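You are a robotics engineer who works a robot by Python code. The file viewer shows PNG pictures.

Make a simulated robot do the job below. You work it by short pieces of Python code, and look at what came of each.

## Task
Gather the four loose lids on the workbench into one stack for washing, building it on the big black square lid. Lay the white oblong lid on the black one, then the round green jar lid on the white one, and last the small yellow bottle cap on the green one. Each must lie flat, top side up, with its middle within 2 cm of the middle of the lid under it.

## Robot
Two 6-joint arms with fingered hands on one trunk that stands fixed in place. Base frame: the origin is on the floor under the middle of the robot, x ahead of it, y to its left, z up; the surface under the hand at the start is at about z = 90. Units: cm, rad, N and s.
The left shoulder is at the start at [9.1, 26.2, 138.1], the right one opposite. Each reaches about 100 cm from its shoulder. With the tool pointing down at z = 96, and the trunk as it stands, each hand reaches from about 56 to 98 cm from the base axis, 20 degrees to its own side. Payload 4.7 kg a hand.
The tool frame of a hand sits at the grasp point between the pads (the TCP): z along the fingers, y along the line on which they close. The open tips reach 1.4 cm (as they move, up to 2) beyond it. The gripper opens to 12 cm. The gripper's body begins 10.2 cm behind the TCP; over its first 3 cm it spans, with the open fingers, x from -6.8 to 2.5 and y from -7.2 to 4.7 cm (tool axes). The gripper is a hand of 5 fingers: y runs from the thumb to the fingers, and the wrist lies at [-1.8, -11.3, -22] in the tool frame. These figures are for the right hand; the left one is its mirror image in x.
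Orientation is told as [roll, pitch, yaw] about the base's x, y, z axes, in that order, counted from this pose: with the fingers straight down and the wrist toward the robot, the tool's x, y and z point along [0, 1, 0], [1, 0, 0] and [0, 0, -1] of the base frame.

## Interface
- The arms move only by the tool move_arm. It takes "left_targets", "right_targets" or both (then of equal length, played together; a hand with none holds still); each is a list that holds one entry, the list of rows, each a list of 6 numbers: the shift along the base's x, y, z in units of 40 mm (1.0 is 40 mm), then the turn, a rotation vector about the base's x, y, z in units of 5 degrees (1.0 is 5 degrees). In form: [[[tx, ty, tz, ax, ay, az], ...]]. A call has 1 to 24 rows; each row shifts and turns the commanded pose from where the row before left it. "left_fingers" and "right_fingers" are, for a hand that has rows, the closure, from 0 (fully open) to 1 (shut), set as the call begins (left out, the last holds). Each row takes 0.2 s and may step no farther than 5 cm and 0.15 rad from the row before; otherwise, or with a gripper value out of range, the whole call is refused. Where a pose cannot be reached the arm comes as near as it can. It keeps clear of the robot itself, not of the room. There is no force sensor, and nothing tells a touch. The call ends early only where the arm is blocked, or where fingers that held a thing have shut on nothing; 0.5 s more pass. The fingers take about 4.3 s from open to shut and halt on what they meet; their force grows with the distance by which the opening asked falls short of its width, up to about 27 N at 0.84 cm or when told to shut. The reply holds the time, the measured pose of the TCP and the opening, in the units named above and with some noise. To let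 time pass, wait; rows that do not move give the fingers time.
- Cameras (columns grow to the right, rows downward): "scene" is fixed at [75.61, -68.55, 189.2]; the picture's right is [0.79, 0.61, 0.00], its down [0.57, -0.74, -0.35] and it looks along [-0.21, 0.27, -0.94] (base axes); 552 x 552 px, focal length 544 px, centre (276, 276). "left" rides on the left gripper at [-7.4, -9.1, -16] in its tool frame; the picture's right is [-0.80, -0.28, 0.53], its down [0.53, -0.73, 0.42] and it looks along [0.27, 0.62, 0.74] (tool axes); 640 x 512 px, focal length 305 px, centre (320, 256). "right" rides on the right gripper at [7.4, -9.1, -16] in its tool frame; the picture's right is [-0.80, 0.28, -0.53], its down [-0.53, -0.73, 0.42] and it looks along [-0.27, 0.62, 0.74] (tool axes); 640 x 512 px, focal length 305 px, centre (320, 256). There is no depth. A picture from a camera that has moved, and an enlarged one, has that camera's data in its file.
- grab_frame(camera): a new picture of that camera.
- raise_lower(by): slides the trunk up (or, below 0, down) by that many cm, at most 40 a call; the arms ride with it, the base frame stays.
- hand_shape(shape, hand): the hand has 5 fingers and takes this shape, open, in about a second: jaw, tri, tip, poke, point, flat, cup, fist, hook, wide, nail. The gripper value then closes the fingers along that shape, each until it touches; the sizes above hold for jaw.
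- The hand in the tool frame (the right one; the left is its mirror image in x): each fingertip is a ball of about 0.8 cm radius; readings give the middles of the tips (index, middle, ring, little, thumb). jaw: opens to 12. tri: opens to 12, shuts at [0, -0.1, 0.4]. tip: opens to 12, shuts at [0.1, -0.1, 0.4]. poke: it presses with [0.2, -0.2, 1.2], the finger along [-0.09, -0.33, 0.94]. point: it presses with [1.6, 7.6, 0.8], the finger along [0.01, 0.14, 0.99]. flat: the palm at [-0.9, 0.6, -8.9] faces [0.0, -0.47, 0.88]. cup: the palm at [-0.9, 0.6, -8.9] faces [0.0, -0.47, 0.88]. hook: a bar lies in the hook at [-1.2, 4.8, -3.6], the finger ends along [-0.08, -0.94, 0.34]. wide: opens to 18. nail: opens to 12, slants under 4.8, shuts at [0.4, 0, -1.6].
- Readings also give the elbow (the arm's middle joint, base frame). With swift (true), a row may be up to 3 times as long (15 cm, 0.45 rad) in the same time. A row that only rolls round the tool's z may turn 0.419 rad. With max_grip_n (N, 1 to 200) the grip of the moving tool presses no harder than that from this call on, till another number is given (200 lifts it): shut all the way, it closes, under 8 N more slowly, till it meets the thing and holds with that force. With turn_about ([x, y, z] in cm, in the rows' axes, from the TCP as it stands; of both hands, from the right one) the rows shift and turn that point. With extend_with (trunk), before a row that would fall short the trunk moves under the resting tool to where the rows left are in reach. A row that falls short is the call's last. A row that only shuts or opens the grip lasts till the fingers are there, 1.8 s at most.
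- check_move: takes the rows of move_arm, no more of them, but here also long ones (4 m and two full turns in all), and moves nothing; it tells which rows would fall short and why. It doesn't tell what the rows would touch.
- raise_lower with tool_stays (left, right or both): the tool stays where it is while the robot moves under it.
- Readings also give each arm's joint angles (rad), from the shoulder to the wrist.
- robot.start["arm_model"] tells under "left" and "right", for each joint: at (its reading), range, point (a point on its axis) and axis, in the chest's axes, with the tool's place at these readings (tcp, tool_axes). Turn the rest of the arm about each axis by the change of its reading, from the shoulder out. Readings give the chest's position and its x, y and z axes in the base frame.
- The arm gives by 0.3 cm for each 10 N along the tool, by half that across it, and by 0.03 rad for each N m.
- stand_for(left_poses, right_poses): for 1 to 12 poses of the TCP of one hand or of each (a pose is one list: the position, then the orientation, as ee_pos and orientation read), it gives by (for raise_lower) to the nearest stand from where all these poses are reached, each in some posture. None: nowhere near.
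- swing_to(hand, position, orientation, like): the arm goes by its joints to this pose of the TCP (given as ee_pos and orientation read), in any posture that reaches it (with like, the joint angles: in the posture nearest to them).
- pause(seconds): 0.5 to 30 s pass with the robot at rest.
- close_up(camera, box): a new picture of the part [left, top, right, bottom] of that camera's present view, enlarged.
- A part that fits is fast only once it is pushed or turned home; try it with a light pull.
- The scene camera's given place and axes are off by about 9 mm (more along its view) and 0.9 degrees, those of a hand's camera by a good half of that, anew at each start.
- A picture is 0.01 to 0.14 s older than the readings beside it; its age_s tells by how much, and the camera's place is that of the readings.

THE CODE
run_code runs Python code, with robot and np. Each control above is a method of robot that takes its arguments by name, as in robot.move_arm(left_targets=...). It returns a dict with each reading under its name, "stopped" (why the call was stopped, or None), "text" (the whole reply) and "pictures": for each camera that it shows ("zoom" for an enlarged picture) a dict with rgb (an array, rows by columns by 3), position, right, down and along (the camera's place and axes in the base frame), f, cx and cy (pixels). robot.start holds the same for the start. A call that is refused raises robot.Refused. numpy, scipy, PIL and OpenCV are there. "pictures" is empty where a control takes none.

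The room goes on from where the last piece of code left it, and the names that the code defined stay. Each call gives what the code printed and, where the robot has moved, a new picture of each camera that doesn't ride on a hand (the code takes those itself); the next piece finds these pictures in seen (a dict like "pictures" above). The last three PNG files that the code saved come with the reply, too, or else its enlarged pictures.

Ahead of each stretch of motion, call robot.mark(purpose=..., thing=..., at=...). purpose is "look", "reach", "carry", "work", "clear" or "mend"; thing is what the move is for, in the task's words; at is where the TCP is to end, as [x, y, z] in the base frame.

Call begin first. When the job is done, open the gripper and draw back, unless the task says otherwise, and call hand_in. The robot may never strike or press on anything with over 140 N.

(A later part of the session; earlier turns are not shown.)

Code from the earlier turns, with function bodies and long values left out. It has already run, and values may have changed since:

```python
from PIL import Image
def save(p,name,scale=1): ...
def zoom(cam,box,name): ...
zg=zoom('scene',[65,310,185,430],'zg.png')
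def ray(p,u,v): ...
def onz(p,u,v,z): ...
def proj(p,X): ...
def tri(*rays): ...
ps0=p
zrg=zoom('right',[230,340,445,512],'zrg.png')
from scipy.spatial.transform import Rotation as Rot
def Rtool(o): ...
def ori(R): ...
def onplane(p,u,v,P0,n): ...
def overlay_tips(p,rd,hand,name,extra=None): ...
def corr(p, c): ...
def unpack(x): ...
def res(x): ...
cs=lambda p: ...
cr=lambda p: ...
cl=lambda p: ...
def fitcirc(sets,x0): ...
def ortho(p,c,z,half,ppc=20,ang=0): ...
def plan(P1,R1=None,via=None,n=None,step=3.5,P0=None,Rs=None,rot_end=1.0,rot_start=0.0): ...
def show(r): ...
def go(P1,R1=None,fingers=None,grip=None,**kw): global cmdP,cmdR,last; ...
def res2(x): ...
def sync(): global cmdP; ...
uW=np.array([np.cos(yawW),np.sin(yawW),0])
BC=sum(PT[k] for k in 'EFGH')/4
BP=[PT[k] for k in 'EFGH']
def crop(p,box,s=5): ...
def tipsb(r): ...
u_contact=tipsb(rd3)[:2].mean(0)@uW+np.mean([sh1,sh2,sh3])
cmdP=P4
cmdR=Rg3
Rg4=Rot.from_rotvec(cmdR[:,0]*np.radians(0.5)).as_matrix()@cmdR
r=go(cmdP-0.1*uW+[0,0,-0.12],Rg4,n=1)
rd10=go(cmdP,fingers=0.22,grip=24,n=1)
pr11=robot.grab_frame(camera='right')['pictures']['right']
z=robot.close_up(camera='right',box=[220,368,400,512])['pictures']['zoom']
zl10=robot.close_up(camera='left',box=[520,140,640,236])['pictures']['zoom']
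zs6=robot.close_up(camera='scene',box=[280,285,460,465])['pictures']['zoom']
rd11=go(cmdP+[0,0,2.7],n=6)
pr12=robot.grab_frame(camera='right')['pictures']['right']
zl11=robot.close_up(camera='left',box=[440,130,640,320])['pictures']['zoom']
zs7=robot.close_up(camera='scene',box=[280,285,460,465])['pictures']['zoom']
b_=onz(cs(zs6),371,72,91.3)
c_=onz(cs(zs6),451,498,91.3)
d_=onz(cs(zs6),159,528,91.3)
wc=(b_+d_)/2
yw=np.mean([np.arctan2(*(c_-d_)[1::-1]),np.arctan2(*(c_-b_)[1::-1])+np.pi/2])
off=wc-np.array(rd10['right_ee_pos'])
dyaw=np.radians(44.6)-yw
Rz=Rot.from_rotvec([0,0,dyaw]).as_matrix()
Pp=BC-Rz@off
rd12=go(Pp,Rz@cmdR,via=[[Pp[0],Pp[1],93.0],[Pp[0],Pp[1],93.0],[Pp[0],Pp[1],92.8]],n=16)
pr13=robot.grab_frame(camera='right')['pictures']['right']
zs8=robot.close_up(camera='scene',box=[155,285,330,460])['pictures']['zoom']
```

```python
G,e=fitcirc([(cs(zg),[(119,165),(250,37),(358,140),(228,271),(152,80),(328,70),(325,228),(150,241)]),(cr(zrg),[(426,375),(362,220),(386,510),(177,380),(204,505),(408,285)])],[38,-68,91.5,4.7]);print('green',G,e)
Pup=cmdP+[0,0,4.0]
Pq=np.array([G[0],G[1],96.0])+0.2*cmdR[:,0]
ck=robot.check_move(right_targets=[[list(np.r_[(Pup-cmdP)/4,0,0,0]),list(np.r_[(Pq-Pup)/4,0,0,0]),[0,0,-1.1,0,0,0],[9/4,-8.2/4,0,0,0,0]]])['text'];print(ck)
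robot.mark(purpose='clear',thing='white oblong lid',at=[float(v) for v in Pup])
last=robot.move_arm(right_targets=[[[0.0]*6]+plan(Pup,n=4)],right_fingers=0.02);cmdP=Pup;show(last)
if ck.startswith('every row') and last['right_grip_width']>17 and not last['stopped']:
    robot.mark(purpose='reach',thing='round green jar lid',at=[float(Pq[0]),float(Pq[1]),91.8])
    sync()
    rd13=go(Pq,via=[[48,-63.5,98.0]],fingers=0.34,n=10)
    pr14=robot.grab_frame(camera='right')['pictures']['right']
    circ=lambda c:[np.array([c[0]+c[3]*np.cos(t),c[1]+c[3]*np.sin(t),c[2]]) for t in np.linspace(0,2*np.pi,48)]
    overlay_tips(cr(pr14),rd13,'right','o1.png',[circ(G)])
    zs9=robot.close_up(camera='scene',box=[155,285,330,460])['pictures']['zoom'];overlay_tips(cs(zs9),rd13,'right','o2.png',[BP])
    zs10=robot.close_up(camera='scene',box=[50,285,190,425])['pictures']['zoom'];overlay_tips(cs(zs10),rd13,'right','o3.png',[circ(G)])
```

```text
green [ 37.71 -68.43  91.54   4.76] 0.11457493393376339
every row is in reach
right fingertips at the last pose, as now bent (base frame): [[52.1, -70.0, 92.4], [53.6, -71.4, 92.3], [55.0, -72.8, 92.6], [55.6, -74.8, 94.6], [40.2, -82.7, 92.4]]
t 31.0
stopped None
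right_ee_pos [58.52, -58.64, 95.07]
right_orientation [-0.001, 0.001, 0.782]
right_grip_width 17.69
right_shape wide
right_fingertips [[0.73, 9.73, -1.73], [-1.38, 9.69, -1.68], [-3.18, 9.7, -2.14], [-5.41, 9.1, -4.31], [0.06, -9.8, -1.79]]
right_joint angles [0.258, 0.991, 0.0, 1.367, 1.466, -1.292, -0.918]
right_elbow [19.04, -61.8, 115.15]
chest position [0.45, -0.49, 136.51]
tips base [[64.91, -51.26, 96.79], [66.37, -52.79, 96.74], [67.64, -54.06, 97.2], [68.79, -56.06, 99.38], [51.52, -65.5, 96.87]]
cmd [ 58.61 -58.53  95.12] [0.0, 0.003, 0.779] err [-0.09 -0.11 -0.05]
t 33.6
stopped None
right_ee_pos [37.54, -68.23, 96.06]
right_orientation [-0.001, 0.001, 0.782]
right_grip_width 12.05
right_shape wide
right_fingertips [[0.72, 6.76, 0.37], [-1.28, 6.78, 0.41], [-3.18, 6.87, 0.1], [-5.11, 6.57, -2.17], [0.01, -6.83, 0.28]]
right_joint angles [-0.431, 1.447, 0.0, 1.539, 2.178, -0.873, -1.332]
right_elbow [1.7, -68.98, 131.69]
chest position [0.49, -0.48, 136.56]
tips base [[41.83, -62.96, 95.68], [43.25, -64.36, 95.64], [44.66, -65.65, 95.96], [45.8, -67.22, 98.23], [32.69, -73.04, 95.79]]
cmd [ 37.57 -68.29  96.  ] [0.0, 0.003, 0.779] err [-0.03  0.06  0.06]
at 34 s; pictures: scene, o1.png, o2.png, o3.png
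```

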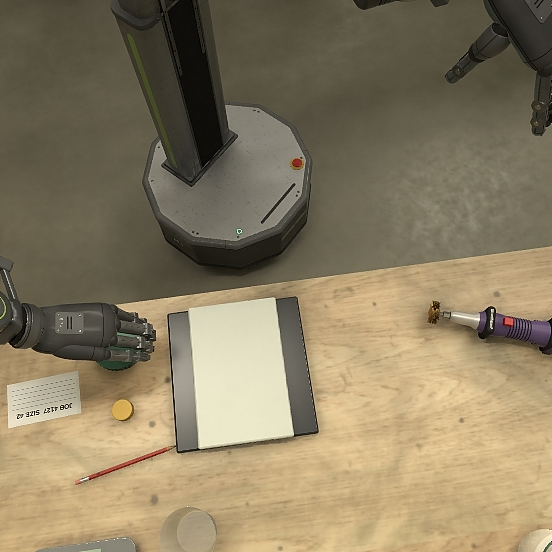

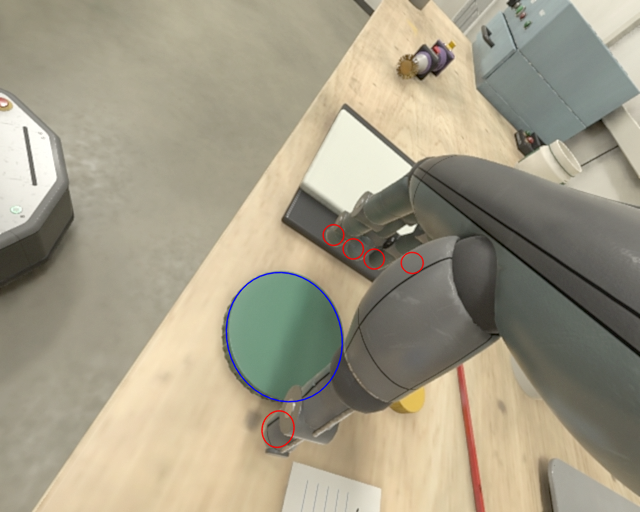

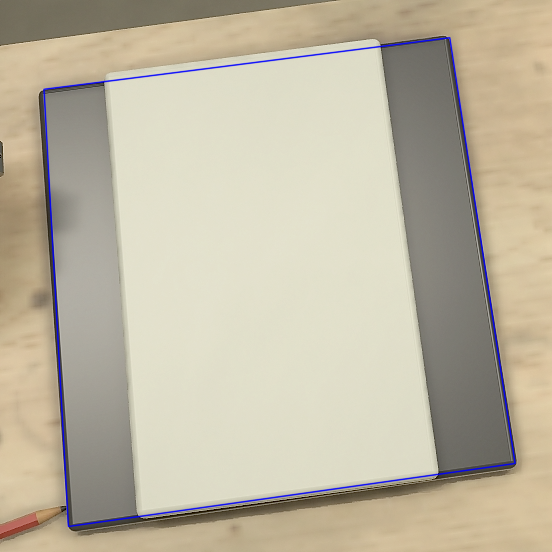

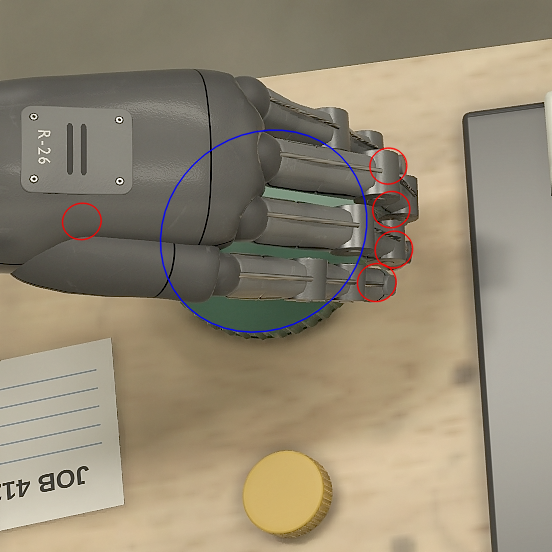

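```python
Wc=np.mean([onz(cs(zs9),u,v,92.4) for u,v in [(105,73),(380,39),(439,474),(137,515)]],0)
Bc=np.mean([onz(cs(zs9),u,v,91.3) for u,v in [(40,89),(449,36),(516,463),(68,526)]],0);print(Wc,Bc,np.linalg.norm((Wc-Bc)[:2]))
Pg=np.array([G[0],G[1],91.95])+0.15*cmdR[:,0]
sync()
r=go(Pg,n=5)
if not r['stopped'] and abs(r['right_ee_pos'][2]-91.95)<0.3:
    rd14=go(Pg,fingers=0.54,grip=15,n=1)
    pr15=robot.grab_frame(camera='right')['pictures']['right'];overlay_tips(cr(pr15),rd14,'right','o1.png',[circ(G)])
    z=robot.close_up(camera='scene',box=[50,285,190,425])['pictures']['zoom'];overlay_tips(cs(z),rd14,'right','o2.png',[circ(G)])
```

```text
[ 58.58 -58.84  92.4 ] [ 58.66 -58.76  91.3 ] 0.10929268576615081
t 35.1
stopped None
right_ee_pos [37.58, -68.44, 91.94]
right_orientation [0.001, 0.001, 0.782]
right_grip_width 11.95
right_shape wide
right_fingertips [[0.72, 6.76, 0.37], [-1.28, 6.78, 0.41], [-3.18, 6.87, 0.1], [-5.11, 6.57, -2.17], [0.01, -6.83, 0.28]]
right_joint angles [-0.354, 1.321, 0.0, 1.477, 2.042, -0.939, -1.321]
right_elbow [1.57, -67.96, 126.62]
chest position [0.48, -0.49, 136.56]
tips base [[41.87, -63.17, 91.56], [43.29, -64.57, 91.52], [44.7, -65.85, 91.83], [45.85, -67.44, 94.1], [32.73, -73.25, 91.67]]
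cmd [ 37.6  -68.32  91.95] [0.0, 0.003, 0.779] err [-0.02 -0.12 -0.01]
t 36.5
stopped None
right_ee_pos [37.58, -68.43, 91.98]
right_orientation [-0.001, 0.002, 0.782]
right_grip_width 9.07
right_shape wide
right_fingertips [[0.61, 5.27, 0.6], [-1.39, 5.26, 0.46], [-3.31, 4.72, 0.03], [-5.06, 5.0, -1.52], [-0.01, -5.29, 0.41]]
right_joint angles [-0.354, 1.323, 0.0, 1.478, 2.04, -0.939, -1.319]
right_elbow [1.57, -67.96, 126.62]
chest position [0.46, -0.46, 136.56]
tips base [[40.89, -64.28, 91.37], [42.29, -65.71, 91.51], [43.26, -67.45, 91.94], [44.69, -68.49, 93.5], [33.83, -72.17, 91.58]]
cmd [ 37.6  -68.32  91.95] [0.0, 0.003, 0.779] err [-0.02 -0.11  0.03]
at 37 s; pictures: scene, o1.png, o2.png
```

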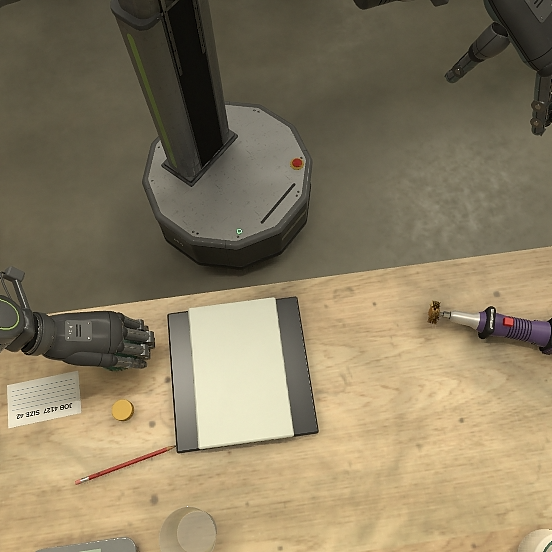

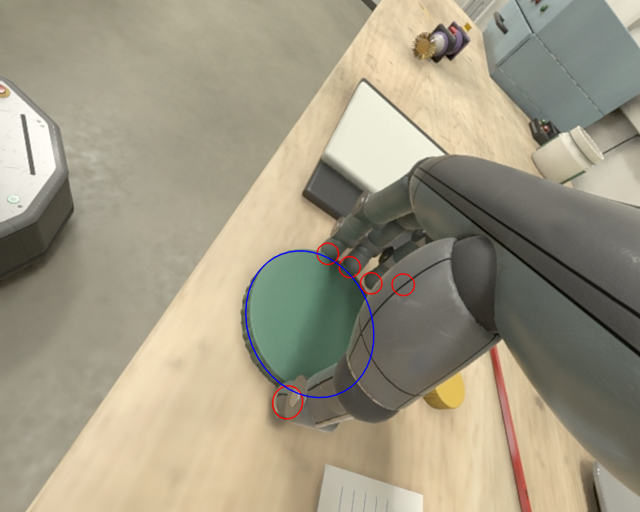

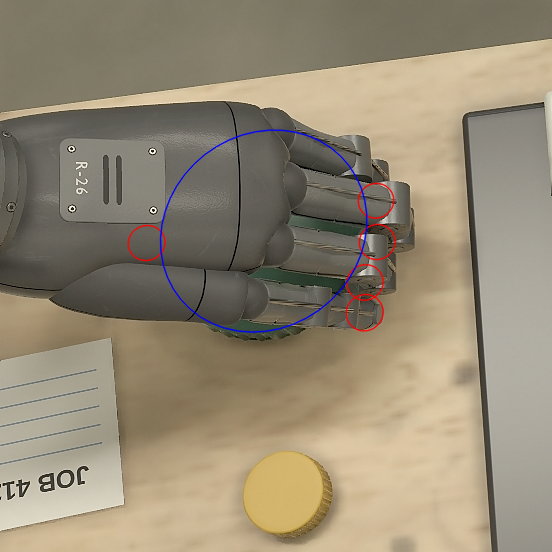

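```python
off=G[:3]-np.array(rd14['right_ee_pos']);off[2]=0
Pp=Wc-off;Pp[2]=91.98+2.25
robot.mark(purpose='carry',thing='round green jar lid',at=[float(v) for v in Pp])
za_=robot.close_up(camera='right',box=[195,225,445,425])['pictures']['zoom']
sync()
rd15=go(cmdP+np.array([1.0,0.5,3.8]),via=[cmdP+[0,0,3.2]],n=6)
zb_=robot.close_up(camera='right',box=[195,225,445,425])['pictures']['zoom']
Image.fromarray(np.hstack([za_['rgb'],zb_['rgb']]).astype(np.uint8)).save('o1.png')
```

```text
t 38.1
stopped None
right_ee_pos [38.67, -67.74, 95.76]
right_orientation [-0.001, 0.001, 0.782]
right_grip_width 9.05
right_shape wide
right_fingertips [[0.61, 5.27, 0.6], [-1.39, 5.26, 0.46], [-3.31, 4.72, 0.03], [-5.06, 4.92, -1.46], [-0.01, -5.29, 0.41]]
right_joint angles [-0.384, 1.415, 0.0, 1.532, 2.117, -0.902, -1.288]
right_elbow [2.37, -68.7, 130.39]
chest position [0.49, -0.48, 136.56]
tips base [[41.98, -63.59, 95.15], [43.38, -65.02, 95.3], [44.35, -66.76, 95.73], [45.73, -67.86, 97.22], [34.92, -71.48, 95.36]]
cmd [ 38.58 -67.93  95.78] [0.0, 0.003, 0.779] err [ 0.09  0.19 -0.02]
at 38 s; pictures: scene, o1.png
```

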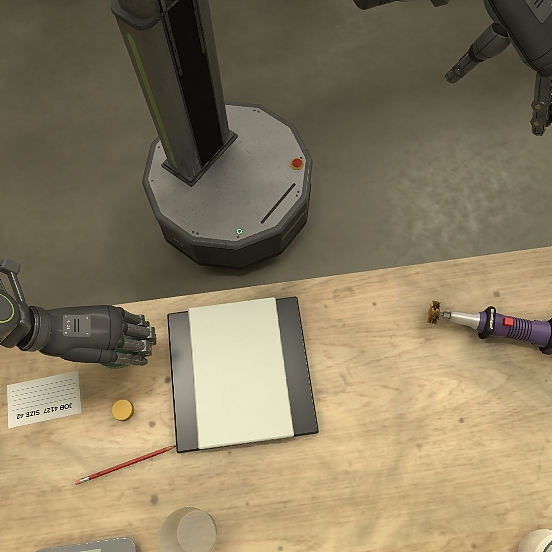

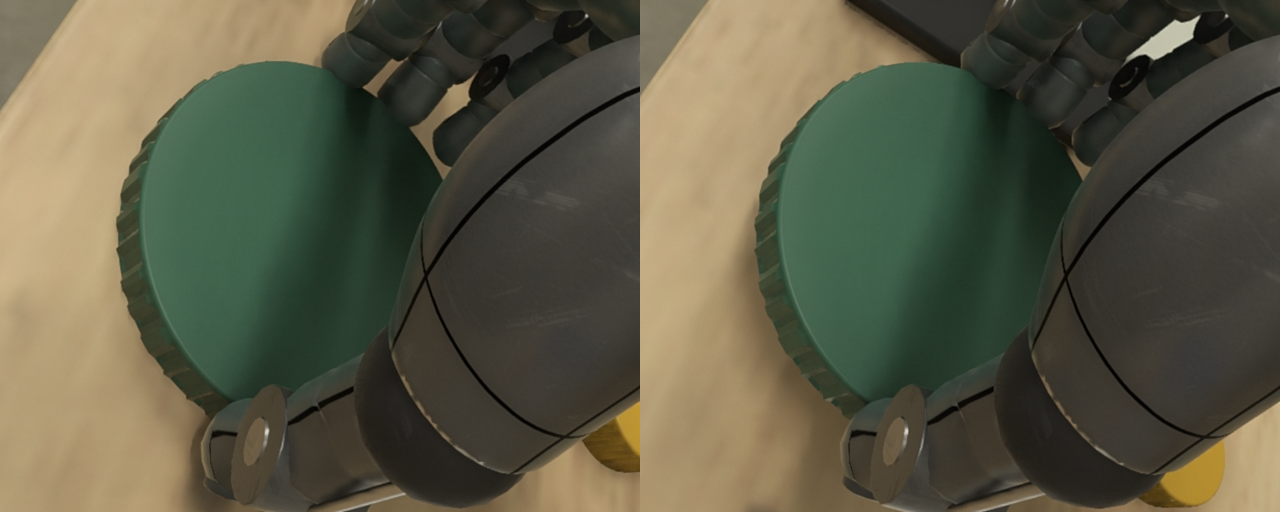

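```python
Pp[2]=94.3
rd16=go(Pp,via=[[47,-64,97.5],[Pp[0],Pp[1],97.0],[Pp[0],Pp[1],96.0]],n=13)
pr16=robot.grab_frame(camera='right')['pictures']['right'];overlay_tips(cr(pr16),rd16,'right','o1.png')
zc_=robot.close_up(camera='right',box=[195,225,445,425])['pictures']['zoom']
Image.fromarray(np.hstack([zb_['rgb'],zc_['rgb']]).astype(np.uint8)).save('o2.png')
z=robot.close_up(camera='scene',box=[155,285,330,460])['pictures']['zoom'];overlay_tips(cs(z),rd16,'right','o3.png',[circ([Wc[0],Wc[1],93.8,4.76])])
```

```text
t 41.1
stopped None
right_ee_pos [58.61, -58.83, 94.35]
right_orientation [0.001, 0.001, 0.782]
right_grip_width 8.77
right_shape wide
right_fingertips [[0.61, 5.27, 0.6], [-1.33, 5.35, 0.4], [-3.31, 4.72, 0.03], [-5.06, 4.92, -1.46], [-0.05, -5.32, 0.29]]
right_joint angles [0.26, 0.979, 0.0, 1.349, 1.461, -1.288, -0.935]
right_elbow [19.34, -61.44, 114.7]
chest position [0.56, -0.43, 136.65]
tips base [[61.92, -54.68, 93.75], [63.34, -56.0, 93.94], [64.29, -57.85, 94.31], [65.67, -58.95, 95.8], [54.87, -62.61, 94.07]]
cmd [ 58.46 -58.83  94.3 ] [0.0, 0.003, 0.779] err [0.15 0.   0.05]
at 41 s; pictures: scene, o1.png, o2.png, o3.png
```

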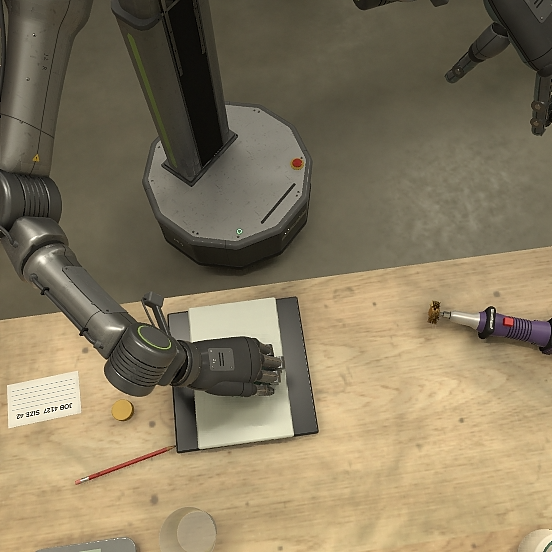

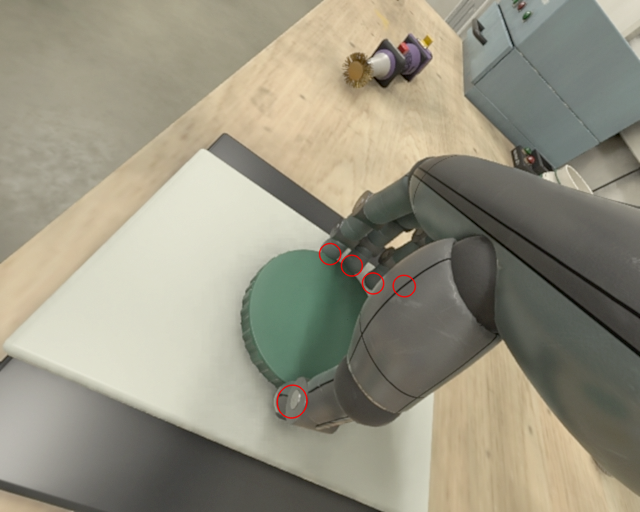

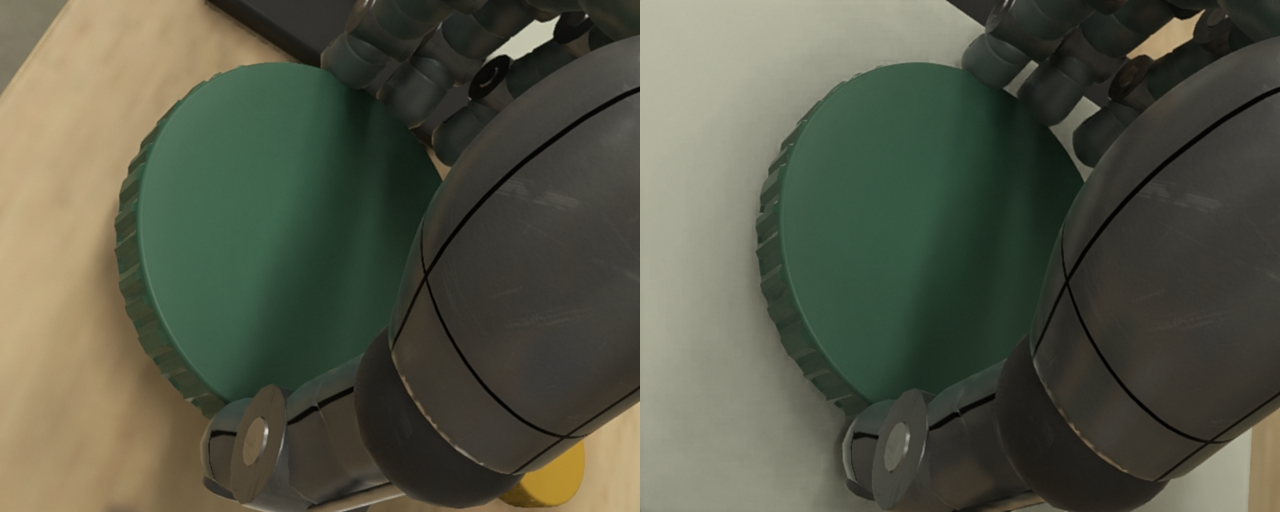

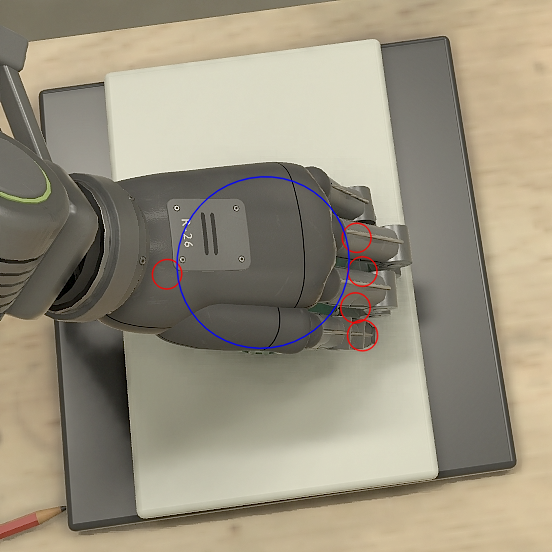

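```python
Y,e=fitcirc([(cs(zg),[(215,463),(266,411),(308,455),(258,507)]),(cr(zrg),[(559,195),(532,231),(495,183),(548,156)])],[47,-76,91.5,1.9]);print('yellow',Y,e)
Pup=cmdP+[0,0,3.5]
Pq=np.array([Y[0],Y[1],95.8])+0.25*cmdR[:,0]
robot.mark(purpose='clear',thing='round green jar lid',at=[float(v) for v in Pup])
last=robot.move_arm(right_targets=[[[0.0]*6]+plan(Pup,n=4)],right_fingers=0.39);cmdP=Pup;show(last)
if last['right_grip_width']>10.5 and not last['stopped']:
    robot.mark(purpose='reach',thing='small yellow bottle cap',at=[float(Pq[0]),float(Pq[1]),91.7])
    sync()
    rd17=go(Pq,via=[[50.5,-71,99.0]],fingers=0.66,n=9)
    pr17=robot.grab_frame(camera='right')['pictures']['right']
    overlay_tips(cr(pr17),rd17,'right','o1.png',[circ(Y)])
    zs11=robot.close_up(camera='scene',box=[155,285,330,460])['pictures']['zoom'];overlay_tips(cs(zs11),rd17,'right','o2.png',[circ([Wc[0],Wc[1],93.8,4.76])])
    zs12=robot.close_up(camera='scene',box=[50,340,190,480])['pictures']['zoom'];overlay_tips(cs(zs12),rd17,'right','o3.png',[circ(Y)])
```

```text
yellow [ 46.59 -76.6   91.69   1.77] 0.034366558232828526
t 43.6
stopped None
right_ee_pos [58.65, -58.81, 97.89]
right_orientation [-0.001, 0.001, 0.782]
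right_grip_width 10.83
right_shape wide
right_fingertips [[0.74, 6.41, 0.49], [-1.34, 6.33, 0.36], [-3.34, 6.38, 0.04], [-5.09, 6.12, -1.9], [0.07, -6.39, 0.3]]
right_joint angles [0.269, 1.03, 0.0, 1.398, 1.494, -1.307, -0.88]
right_elbow [19.04, -62.6, 116.4]
chest position [0.57, -0.43, 136.65]
tips base [[62.68, -53.77, 97.39], [64.09, -55.3, 97.53], [65.53, -56.68, 97.85], [66.58, -58.11, 99.79], [54.07, -63.26, 97.6]]
cmd [ 58.46 -58.83  97.8 ] [0.0, 0.003, 0.779] err [0.19 0.02 0.09]
t 46.0
stopped None
right_ee_pos [46.36, -76.62, 95.73]
right_orientation [0.002, 0.0, 0.785]
right_grip_width 6.12
right_shape wide
right_fingertips [[0.67, 3.84, 0.55], [-1.37, 3.86, 0.41], [-3.27, 3.98, 0.02], [-5.12, 4.29, -1.37], [-0.05, -3.98, 0.25]]
right_joint angles [0.082, 1.234, 0.0, 1.004, 1.883, -1.314, -1.419]
right_elbow [12.61, -67.03, 122.59]
chest position [0.5, -0.47, 136.56]
tips base [[48.6, -73.43, 95.18], [50.06, -74.86, 95.32], [51.49, -76.12, 95.7], [53.02, -77.21, 97.09], [43.58, -79.47, 95.48]]
cmd [ 46.42 -76.42  95.8 ] [0.0, 0.003, 0.779] err [-0.06 -0.2  -0.07]
at 46 s; pictures: scene, o1.png, o2.png, o3.png
```

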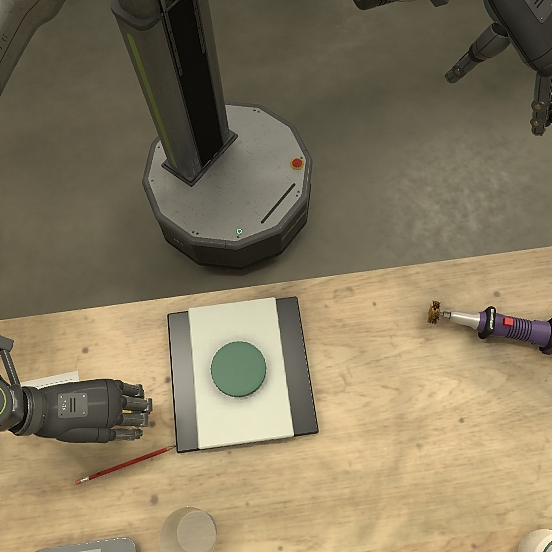

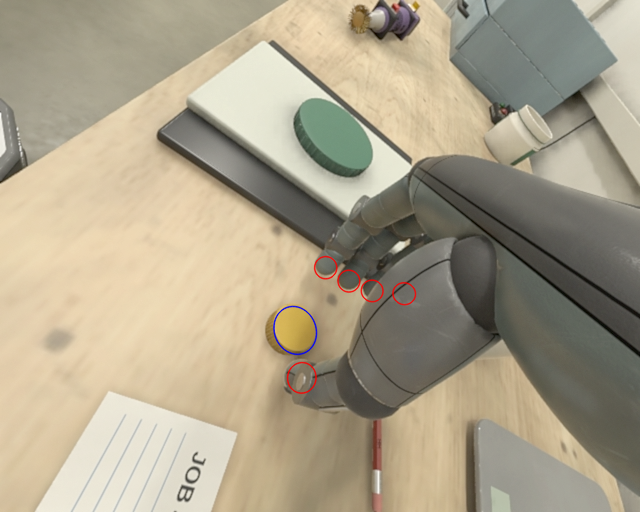

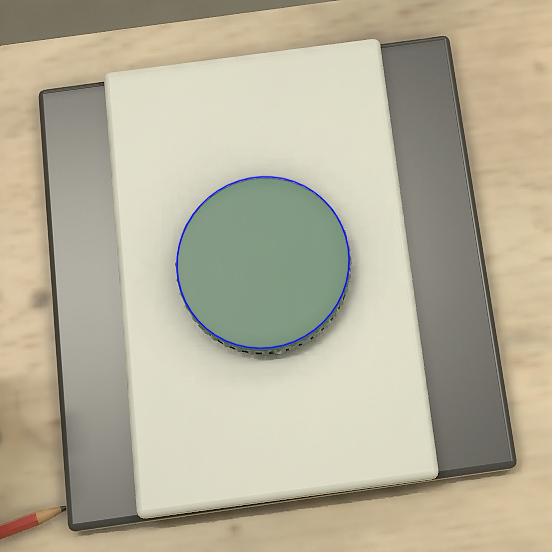

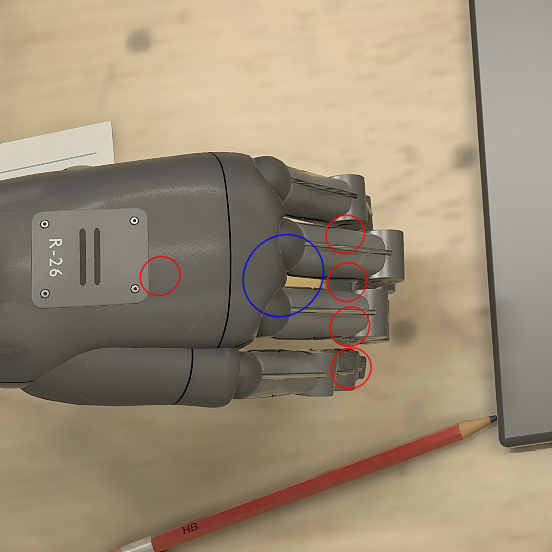

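```python
Pg=np.array([Y[0],Y[1],91.7])+0.27*cmdR[:,0]+0.1*cmdR[:,1]
sync()
r=go(Pg,n=5)
if not r['stopped'] and abs(r['right_ee_pos'][2]-91.7)<0.3:
    rd18=go(Pg,fingers=0.87,grip=10,n=1)
    pr18=robot.grab_frame(camera='right')['pictures']['right'];overlay_tips(cr(pr18),rd18,'right','o1.png',[circ(Y)])
    za_=robot.close_up(camera='right',box=[235,255,395,383])['pictures']['zoom'];overlay_tips(cr(za_),rd18,'right','o2.png',[circ(Y)])
```

```text
t 47.5
stopped None
right_ee_pos [46.37, -76.14, 91.62]
right_orientation [0.002, 0.001, 0.784]
right_grip_width 6.12
right_shape wide
right_fingertips [[0.67, 3.84, 0.55], [-1.37, 3.86, 0.41], [-3.27, 3.98, 0.02], [-5.12, 4.29, -1.37], [-0.05, -3.98, 0.25]]
right_joint angles [0.11, 1.164, 0.0, 0.937, 1.827, -1.307, -1.473]
right_elbow [13.23, -65.53, 120.23]
chest position [0.51, -0.48, 136.56]
tips base [[48.61, -72.95, 91.07], [50.07, -74.38, 91.2], [51.5, -75.65, 91.59], [53.03, -76.74, 92.98], [43.59, -78.99, 91.37]]
cmd [ 46.47 -76.34  91.7 ] [0.0, 0.003, 0.779] err [-0.1   0.2  -0.08]
t 49.2
stopped None
right_ee_pos [46.37, -76.14, 91.61]
right_orientation [0.002, 0.001, 0.784]
right_grip_width 2.95
right_shape wide
right_fingertips [[0.77, 2.23, 0.49], [-1.25, 2.23, 0.4], [-3.31, 1.67, 0.02], [-5.05, 1.83, -1.38], [0.02, -2.42, 0.33]]
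right_joint angles [0.108, 1.164, 0.0, 0.939, 1.827, -1.307, -1.473]
right_elbow [13.23, -65.53, 120.23]
chest position [0.51, -0.47, 136.56]
tips base [[47.4, -74.02, 91.12], [48.83, -75.45, 91.21], [49.89, -77.3, 91.58], [51.23, -78.42, 92.98], [44.64, -77.83, 91.28]]
cmd [ 46.47 -76.34  91.7 ] [0.0, 0.003, 0.779] err [-0.1   0.2  -0.09]
at 49 s; pictures: scene, o1.png, o2.png
```

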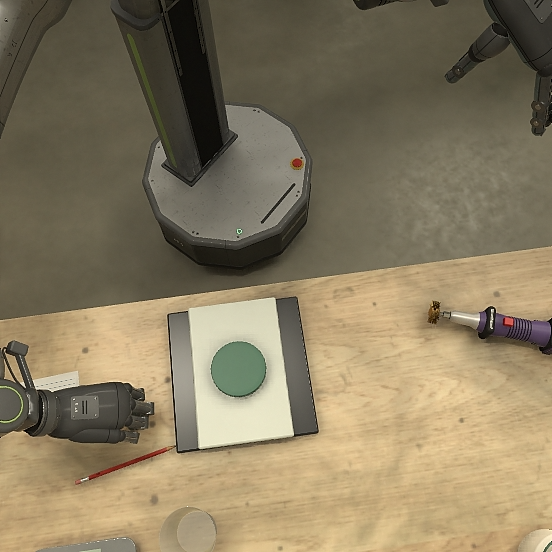

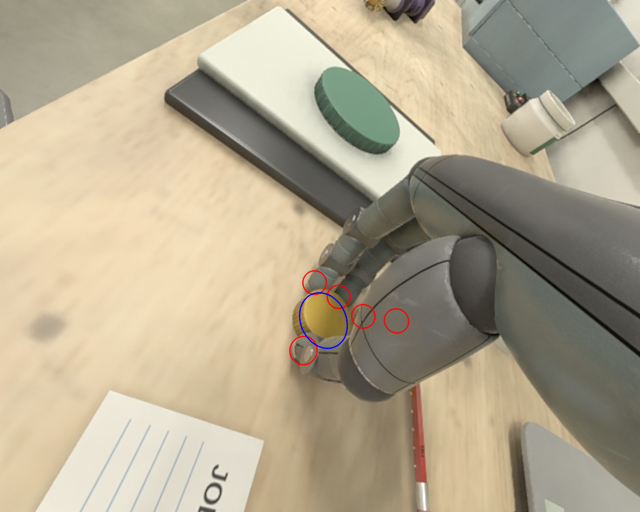

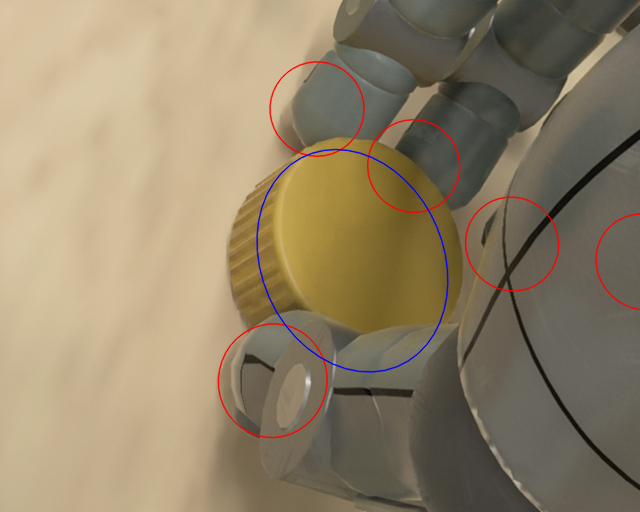

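```python
G2,e=fitcirc([(cs(zs11),[(177.5,264),(264,178),(348.5,260),(262,347.5)]),(cr(pr17),[(315,98.5),(345,110),(372,152),(362,130)]),(cr(pr18),[(340,67.5),(372,84),(399,130)])],[58.6,-58.8,93.8,4.76]);print('green now',G2,e)
dz=float(np.clip(G2[2]-90.3,3.5,3.7))
Pp=np.array([G2[0],G2[1],91.61+dz])+0.25*cmdR[:,0]
robot.mark(purpose='carry',thing='small yellow bottle cap',at=[float(v) for v in Pp])
sync()
via=[cmdP+[0,0,6],cmdP+[2,3,8],Pp+[-1,-1.5,4],Pp+[0,0,3]]
rows=np.array(plan(Pp,via=via,n=16));print((cmdP+4*np.cumsum(rows[:,:3],0)).round(1).tolist())
rd19=go(Pp,via=via,n=16)
pr19=robot.grab_frame(camera='right')['pictures']['right'];overlay_tips(cr(pr19),rd19,'right','o1.png',[circ(G2)])
zb_=robot.close_up(camera='right',box=[235,255,395,383])['pictures']['zoom']
Image.fromarray(np.hstack([za_['rgb'],zb_['rgb']]).astype(np.uint8)).save('o2.png')
```

```text
green now [ 58.64 -58.88  94.1    4.65] 0.3368921781259884
[[46.4, -76.1, 91.9], [46.4, -76.1, 92.7], [46.6, -75.8, 94.0], [47.0, -75.2, 95.5], [47.9, -73.9, 96.7], [49.1, -72.2, 97.6], [50.4, -70.3, 98.2], [51.8, -68.3, 98.5], [53.2, -66.2, 98.6], [54.6, -64.3, 98.6], [55.9, -62.5, 98.4], [57.0, -60.8, 98.0], [57.9, -59.6, 97.4], [58.4, -58.9, 96.4], [58.5, -58.7, 95.6], [58.5, -58.7, 95.3]]
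t 52.7
stopped None
right_ee_pos [58.45, -58.65, 95.39]
right_orientation [0.001, 0.001, 0.786]
right_grip_width 2.95
right_shape wide
right_fingertips [[0.77, 2.23, 0.49], [-1.25, 2.23, 0.4], [-3.31, 1.67, 0.02], [-5.05, 1.83, -1.38], [0.02, -2.42, 0.33]]
right_joint angles [0.26, 0.995, 0.0, 1.368, 1.47, -1.293, -0.916]
right_elbow [19.3, -62.1, 115.19]
chest position [0.64, -0.35, 136.56]
tips base [[59.48, -56.53, 94.9], [60.91, -57.96, 94.99], [61.97, -59.81, 95.37], [63.32, -60.92, 96.76], [56.73, -60.35, 95.06]]
cmd [ 58.47 -58.7   95.31] [0.0, 0.003, 0.779] err [-0.02  0.05  0.08]
at 53 s; pictures: scene, o1.png, o2.png
```

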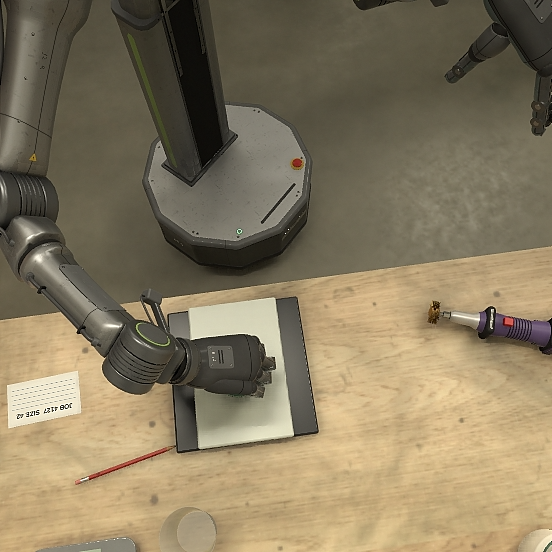

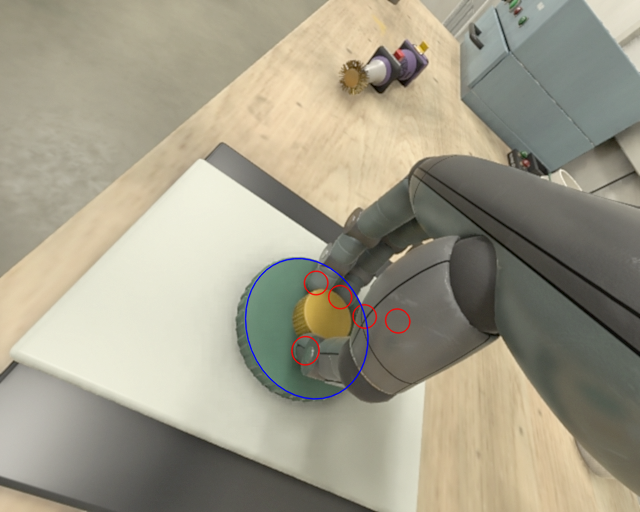

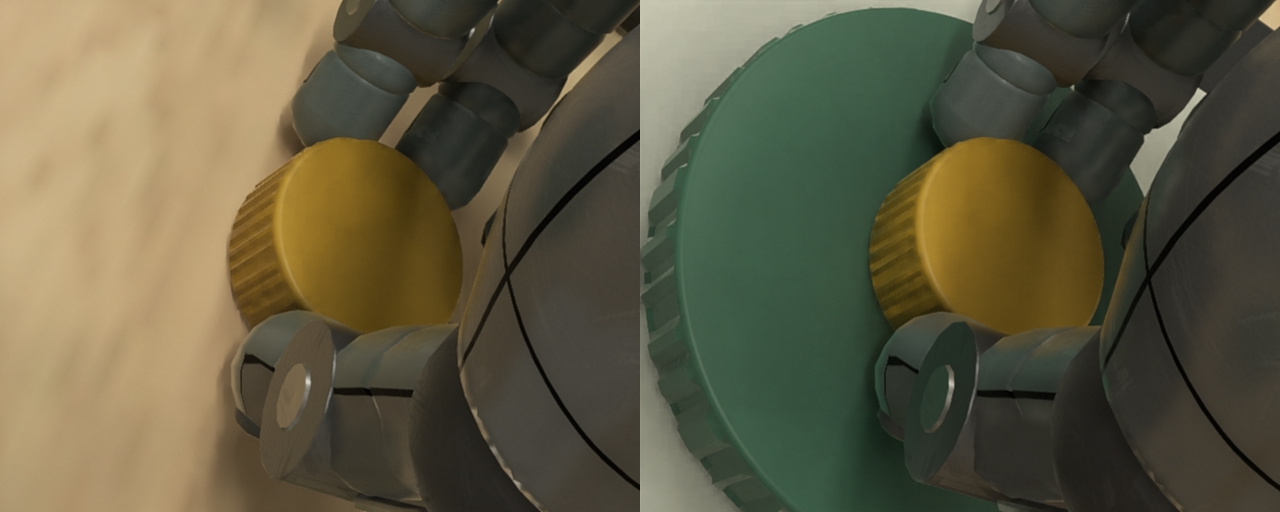

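```python
Pend=np.array([42.0,-54.0,108.0])
robot.mark(purpose='clear',thing='small yellow bottle cap',at=[float(v) for v in Pend])
rows=[[0.0]*6]*2+plan(Pend,via=[cmdP+[0,0,8],cmdP+[0,0,12]],n=11)
last=robot.move_arm(right_targets=[rows],right_fingers=0.45,max_grip_n=200);cmdP=Pend;show(last);rd20=last
zs13=zoom('scene',[155,285,330,460],'o1.png')
pr20=robot.grab_frame(camera='right')['pictures']['right'];save(pr20,'o2.png')
c=proj(cr(pr20),[58.6,-58.8,94]);print(c)
zr20=zoom('right',[int(c[0]-75),int(c[1]-60),int(c[0]+75),int(c[1]+60)],'o3.png')
```

```text
t 57.9
stopped None
right_ee_pos [42.93, -54.24, 107.85]
right_orientation [0.003, 0.001, 0.786]
right_grip_width 9.86
right_shape wide
right_fingertips [[0.82, 5.76, 0.54], [-1.25, 5.83, 0.51], [-3.26, 5.82, -0.07], [-4.94, 5.66, -1.66], [0.0, -5.91, 0.3]]
right_joint angles [-0.572, 1.925, 0.0, 1.974, 2.449, -0.438, -1.107]
right_elbow [9.82, -67.25, 149.57]
chest position [0.56, -0.47, 136.57]
tips base [[46.42, -49.58, 107.31], [47.93, -51.0, 107.33], [49.35, -52.43, 107.9], [50.43, -53.73, 109.49], [38.75, -58.42, 107.56]]
cmd [ 42. -54. 108.] [0.0, 0.003, 0.779] err [ 0.93 -0.24 -0.15]
o1.png (552, 552, 3) {'position': array([ 75.61, -68.55, 189.2 ]), 'right': array([0.79, 0.61, 0.  ]), 'down': array([ 0.57, -0.74, -0.35]), 'along': array([-0.21,  0.27, -0.94]), 'f': 1715.4, 'cx': 381.7, 'cy': -28.4, 'age_s': 0.087}
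[371.06 345.21]
o3.png (512, 640, 3) {'position': array([ 31.35, -55.36, 123.82]), 'right': array([ 0.77, -0.37,  0.52]), 'down': array([-0.14, -0.89, -0.42]), 'along': array([ 0.63,  0.25, -0.74]), 'f': 1300.2, 'cx': 102.4, 'cy': -123.7, 'age_s': 0.024}
at 58 s; pictures: scene, o1.png, o2.png, o3.png
```

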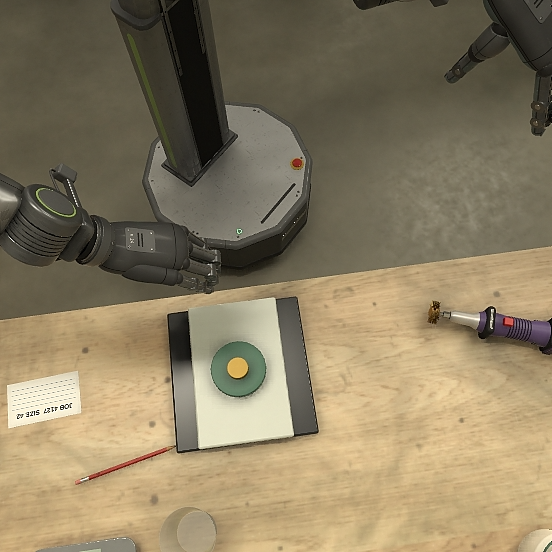

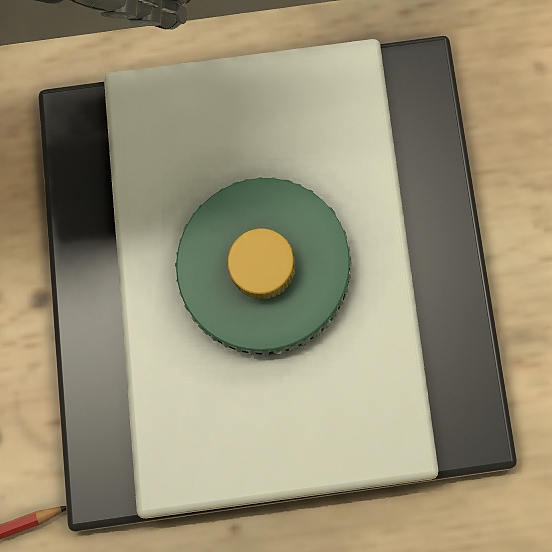

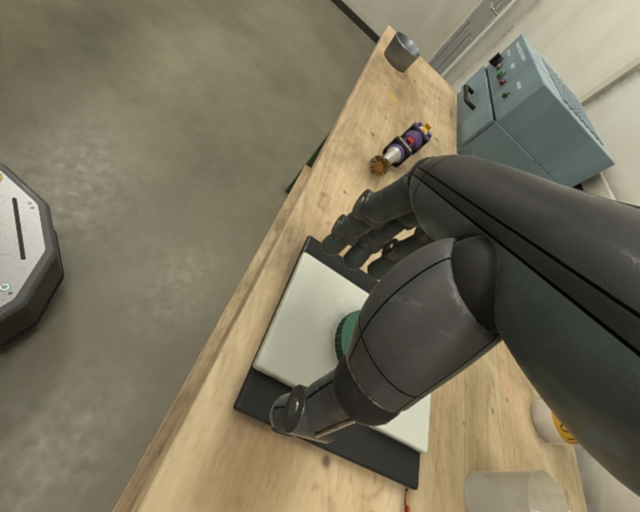

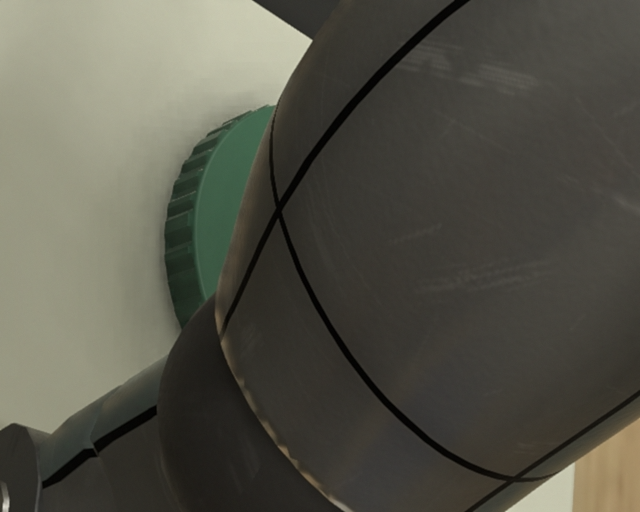

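```python
p_=cs(zs13)
Bc=np.mean([onz(p_,u,v,91.3) for u,v in [(40,89),(449,36),(516,463),(68,526)]],0)
Wc=np.mean([onz(p_,u,v,92.4) for u,v in [(105,73),(380,39),(439,474),(137,515)]],0)
Gc=onz(p_,263,263,93.9);Yc=onz(p_,261,260.5,95.3)
print(Bc,Wc,Gc,Yc,[round(float(np.linalg.norm((a-b)[:2])),2) for a,b in [(Wc,Bc),(Gc,Wc),(Yc,Gc)]])
now=robot.grab_frame(camera='scene')['pictures']['scene']
Image.fromarray(np.hstack([ps0['rgb'],now['rgb']]).astype(np.uint8)).save('o1.png')
```

```text
[ 58.66 -58.76  91.3 ] [ 58.58 -58.84  92.4 ] [ 58.71 -58.94  93.9 ] [ 58.79 -59.04  95.3 ] [0.11, 0.16, 0.13]
at 58 s; pictures: o1.png
```

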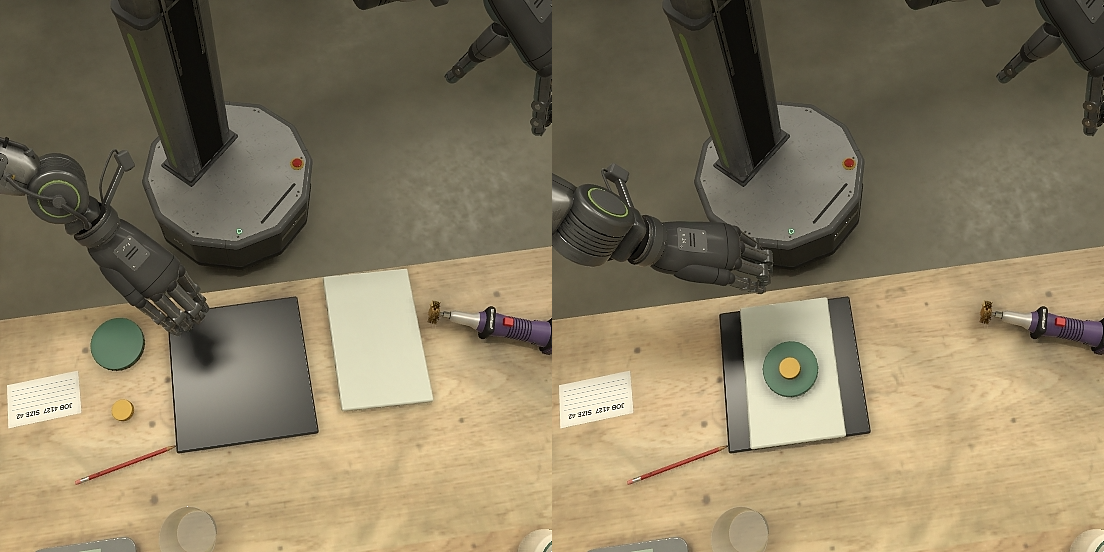

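Request:
hand_in()

```text
Handed in.
```

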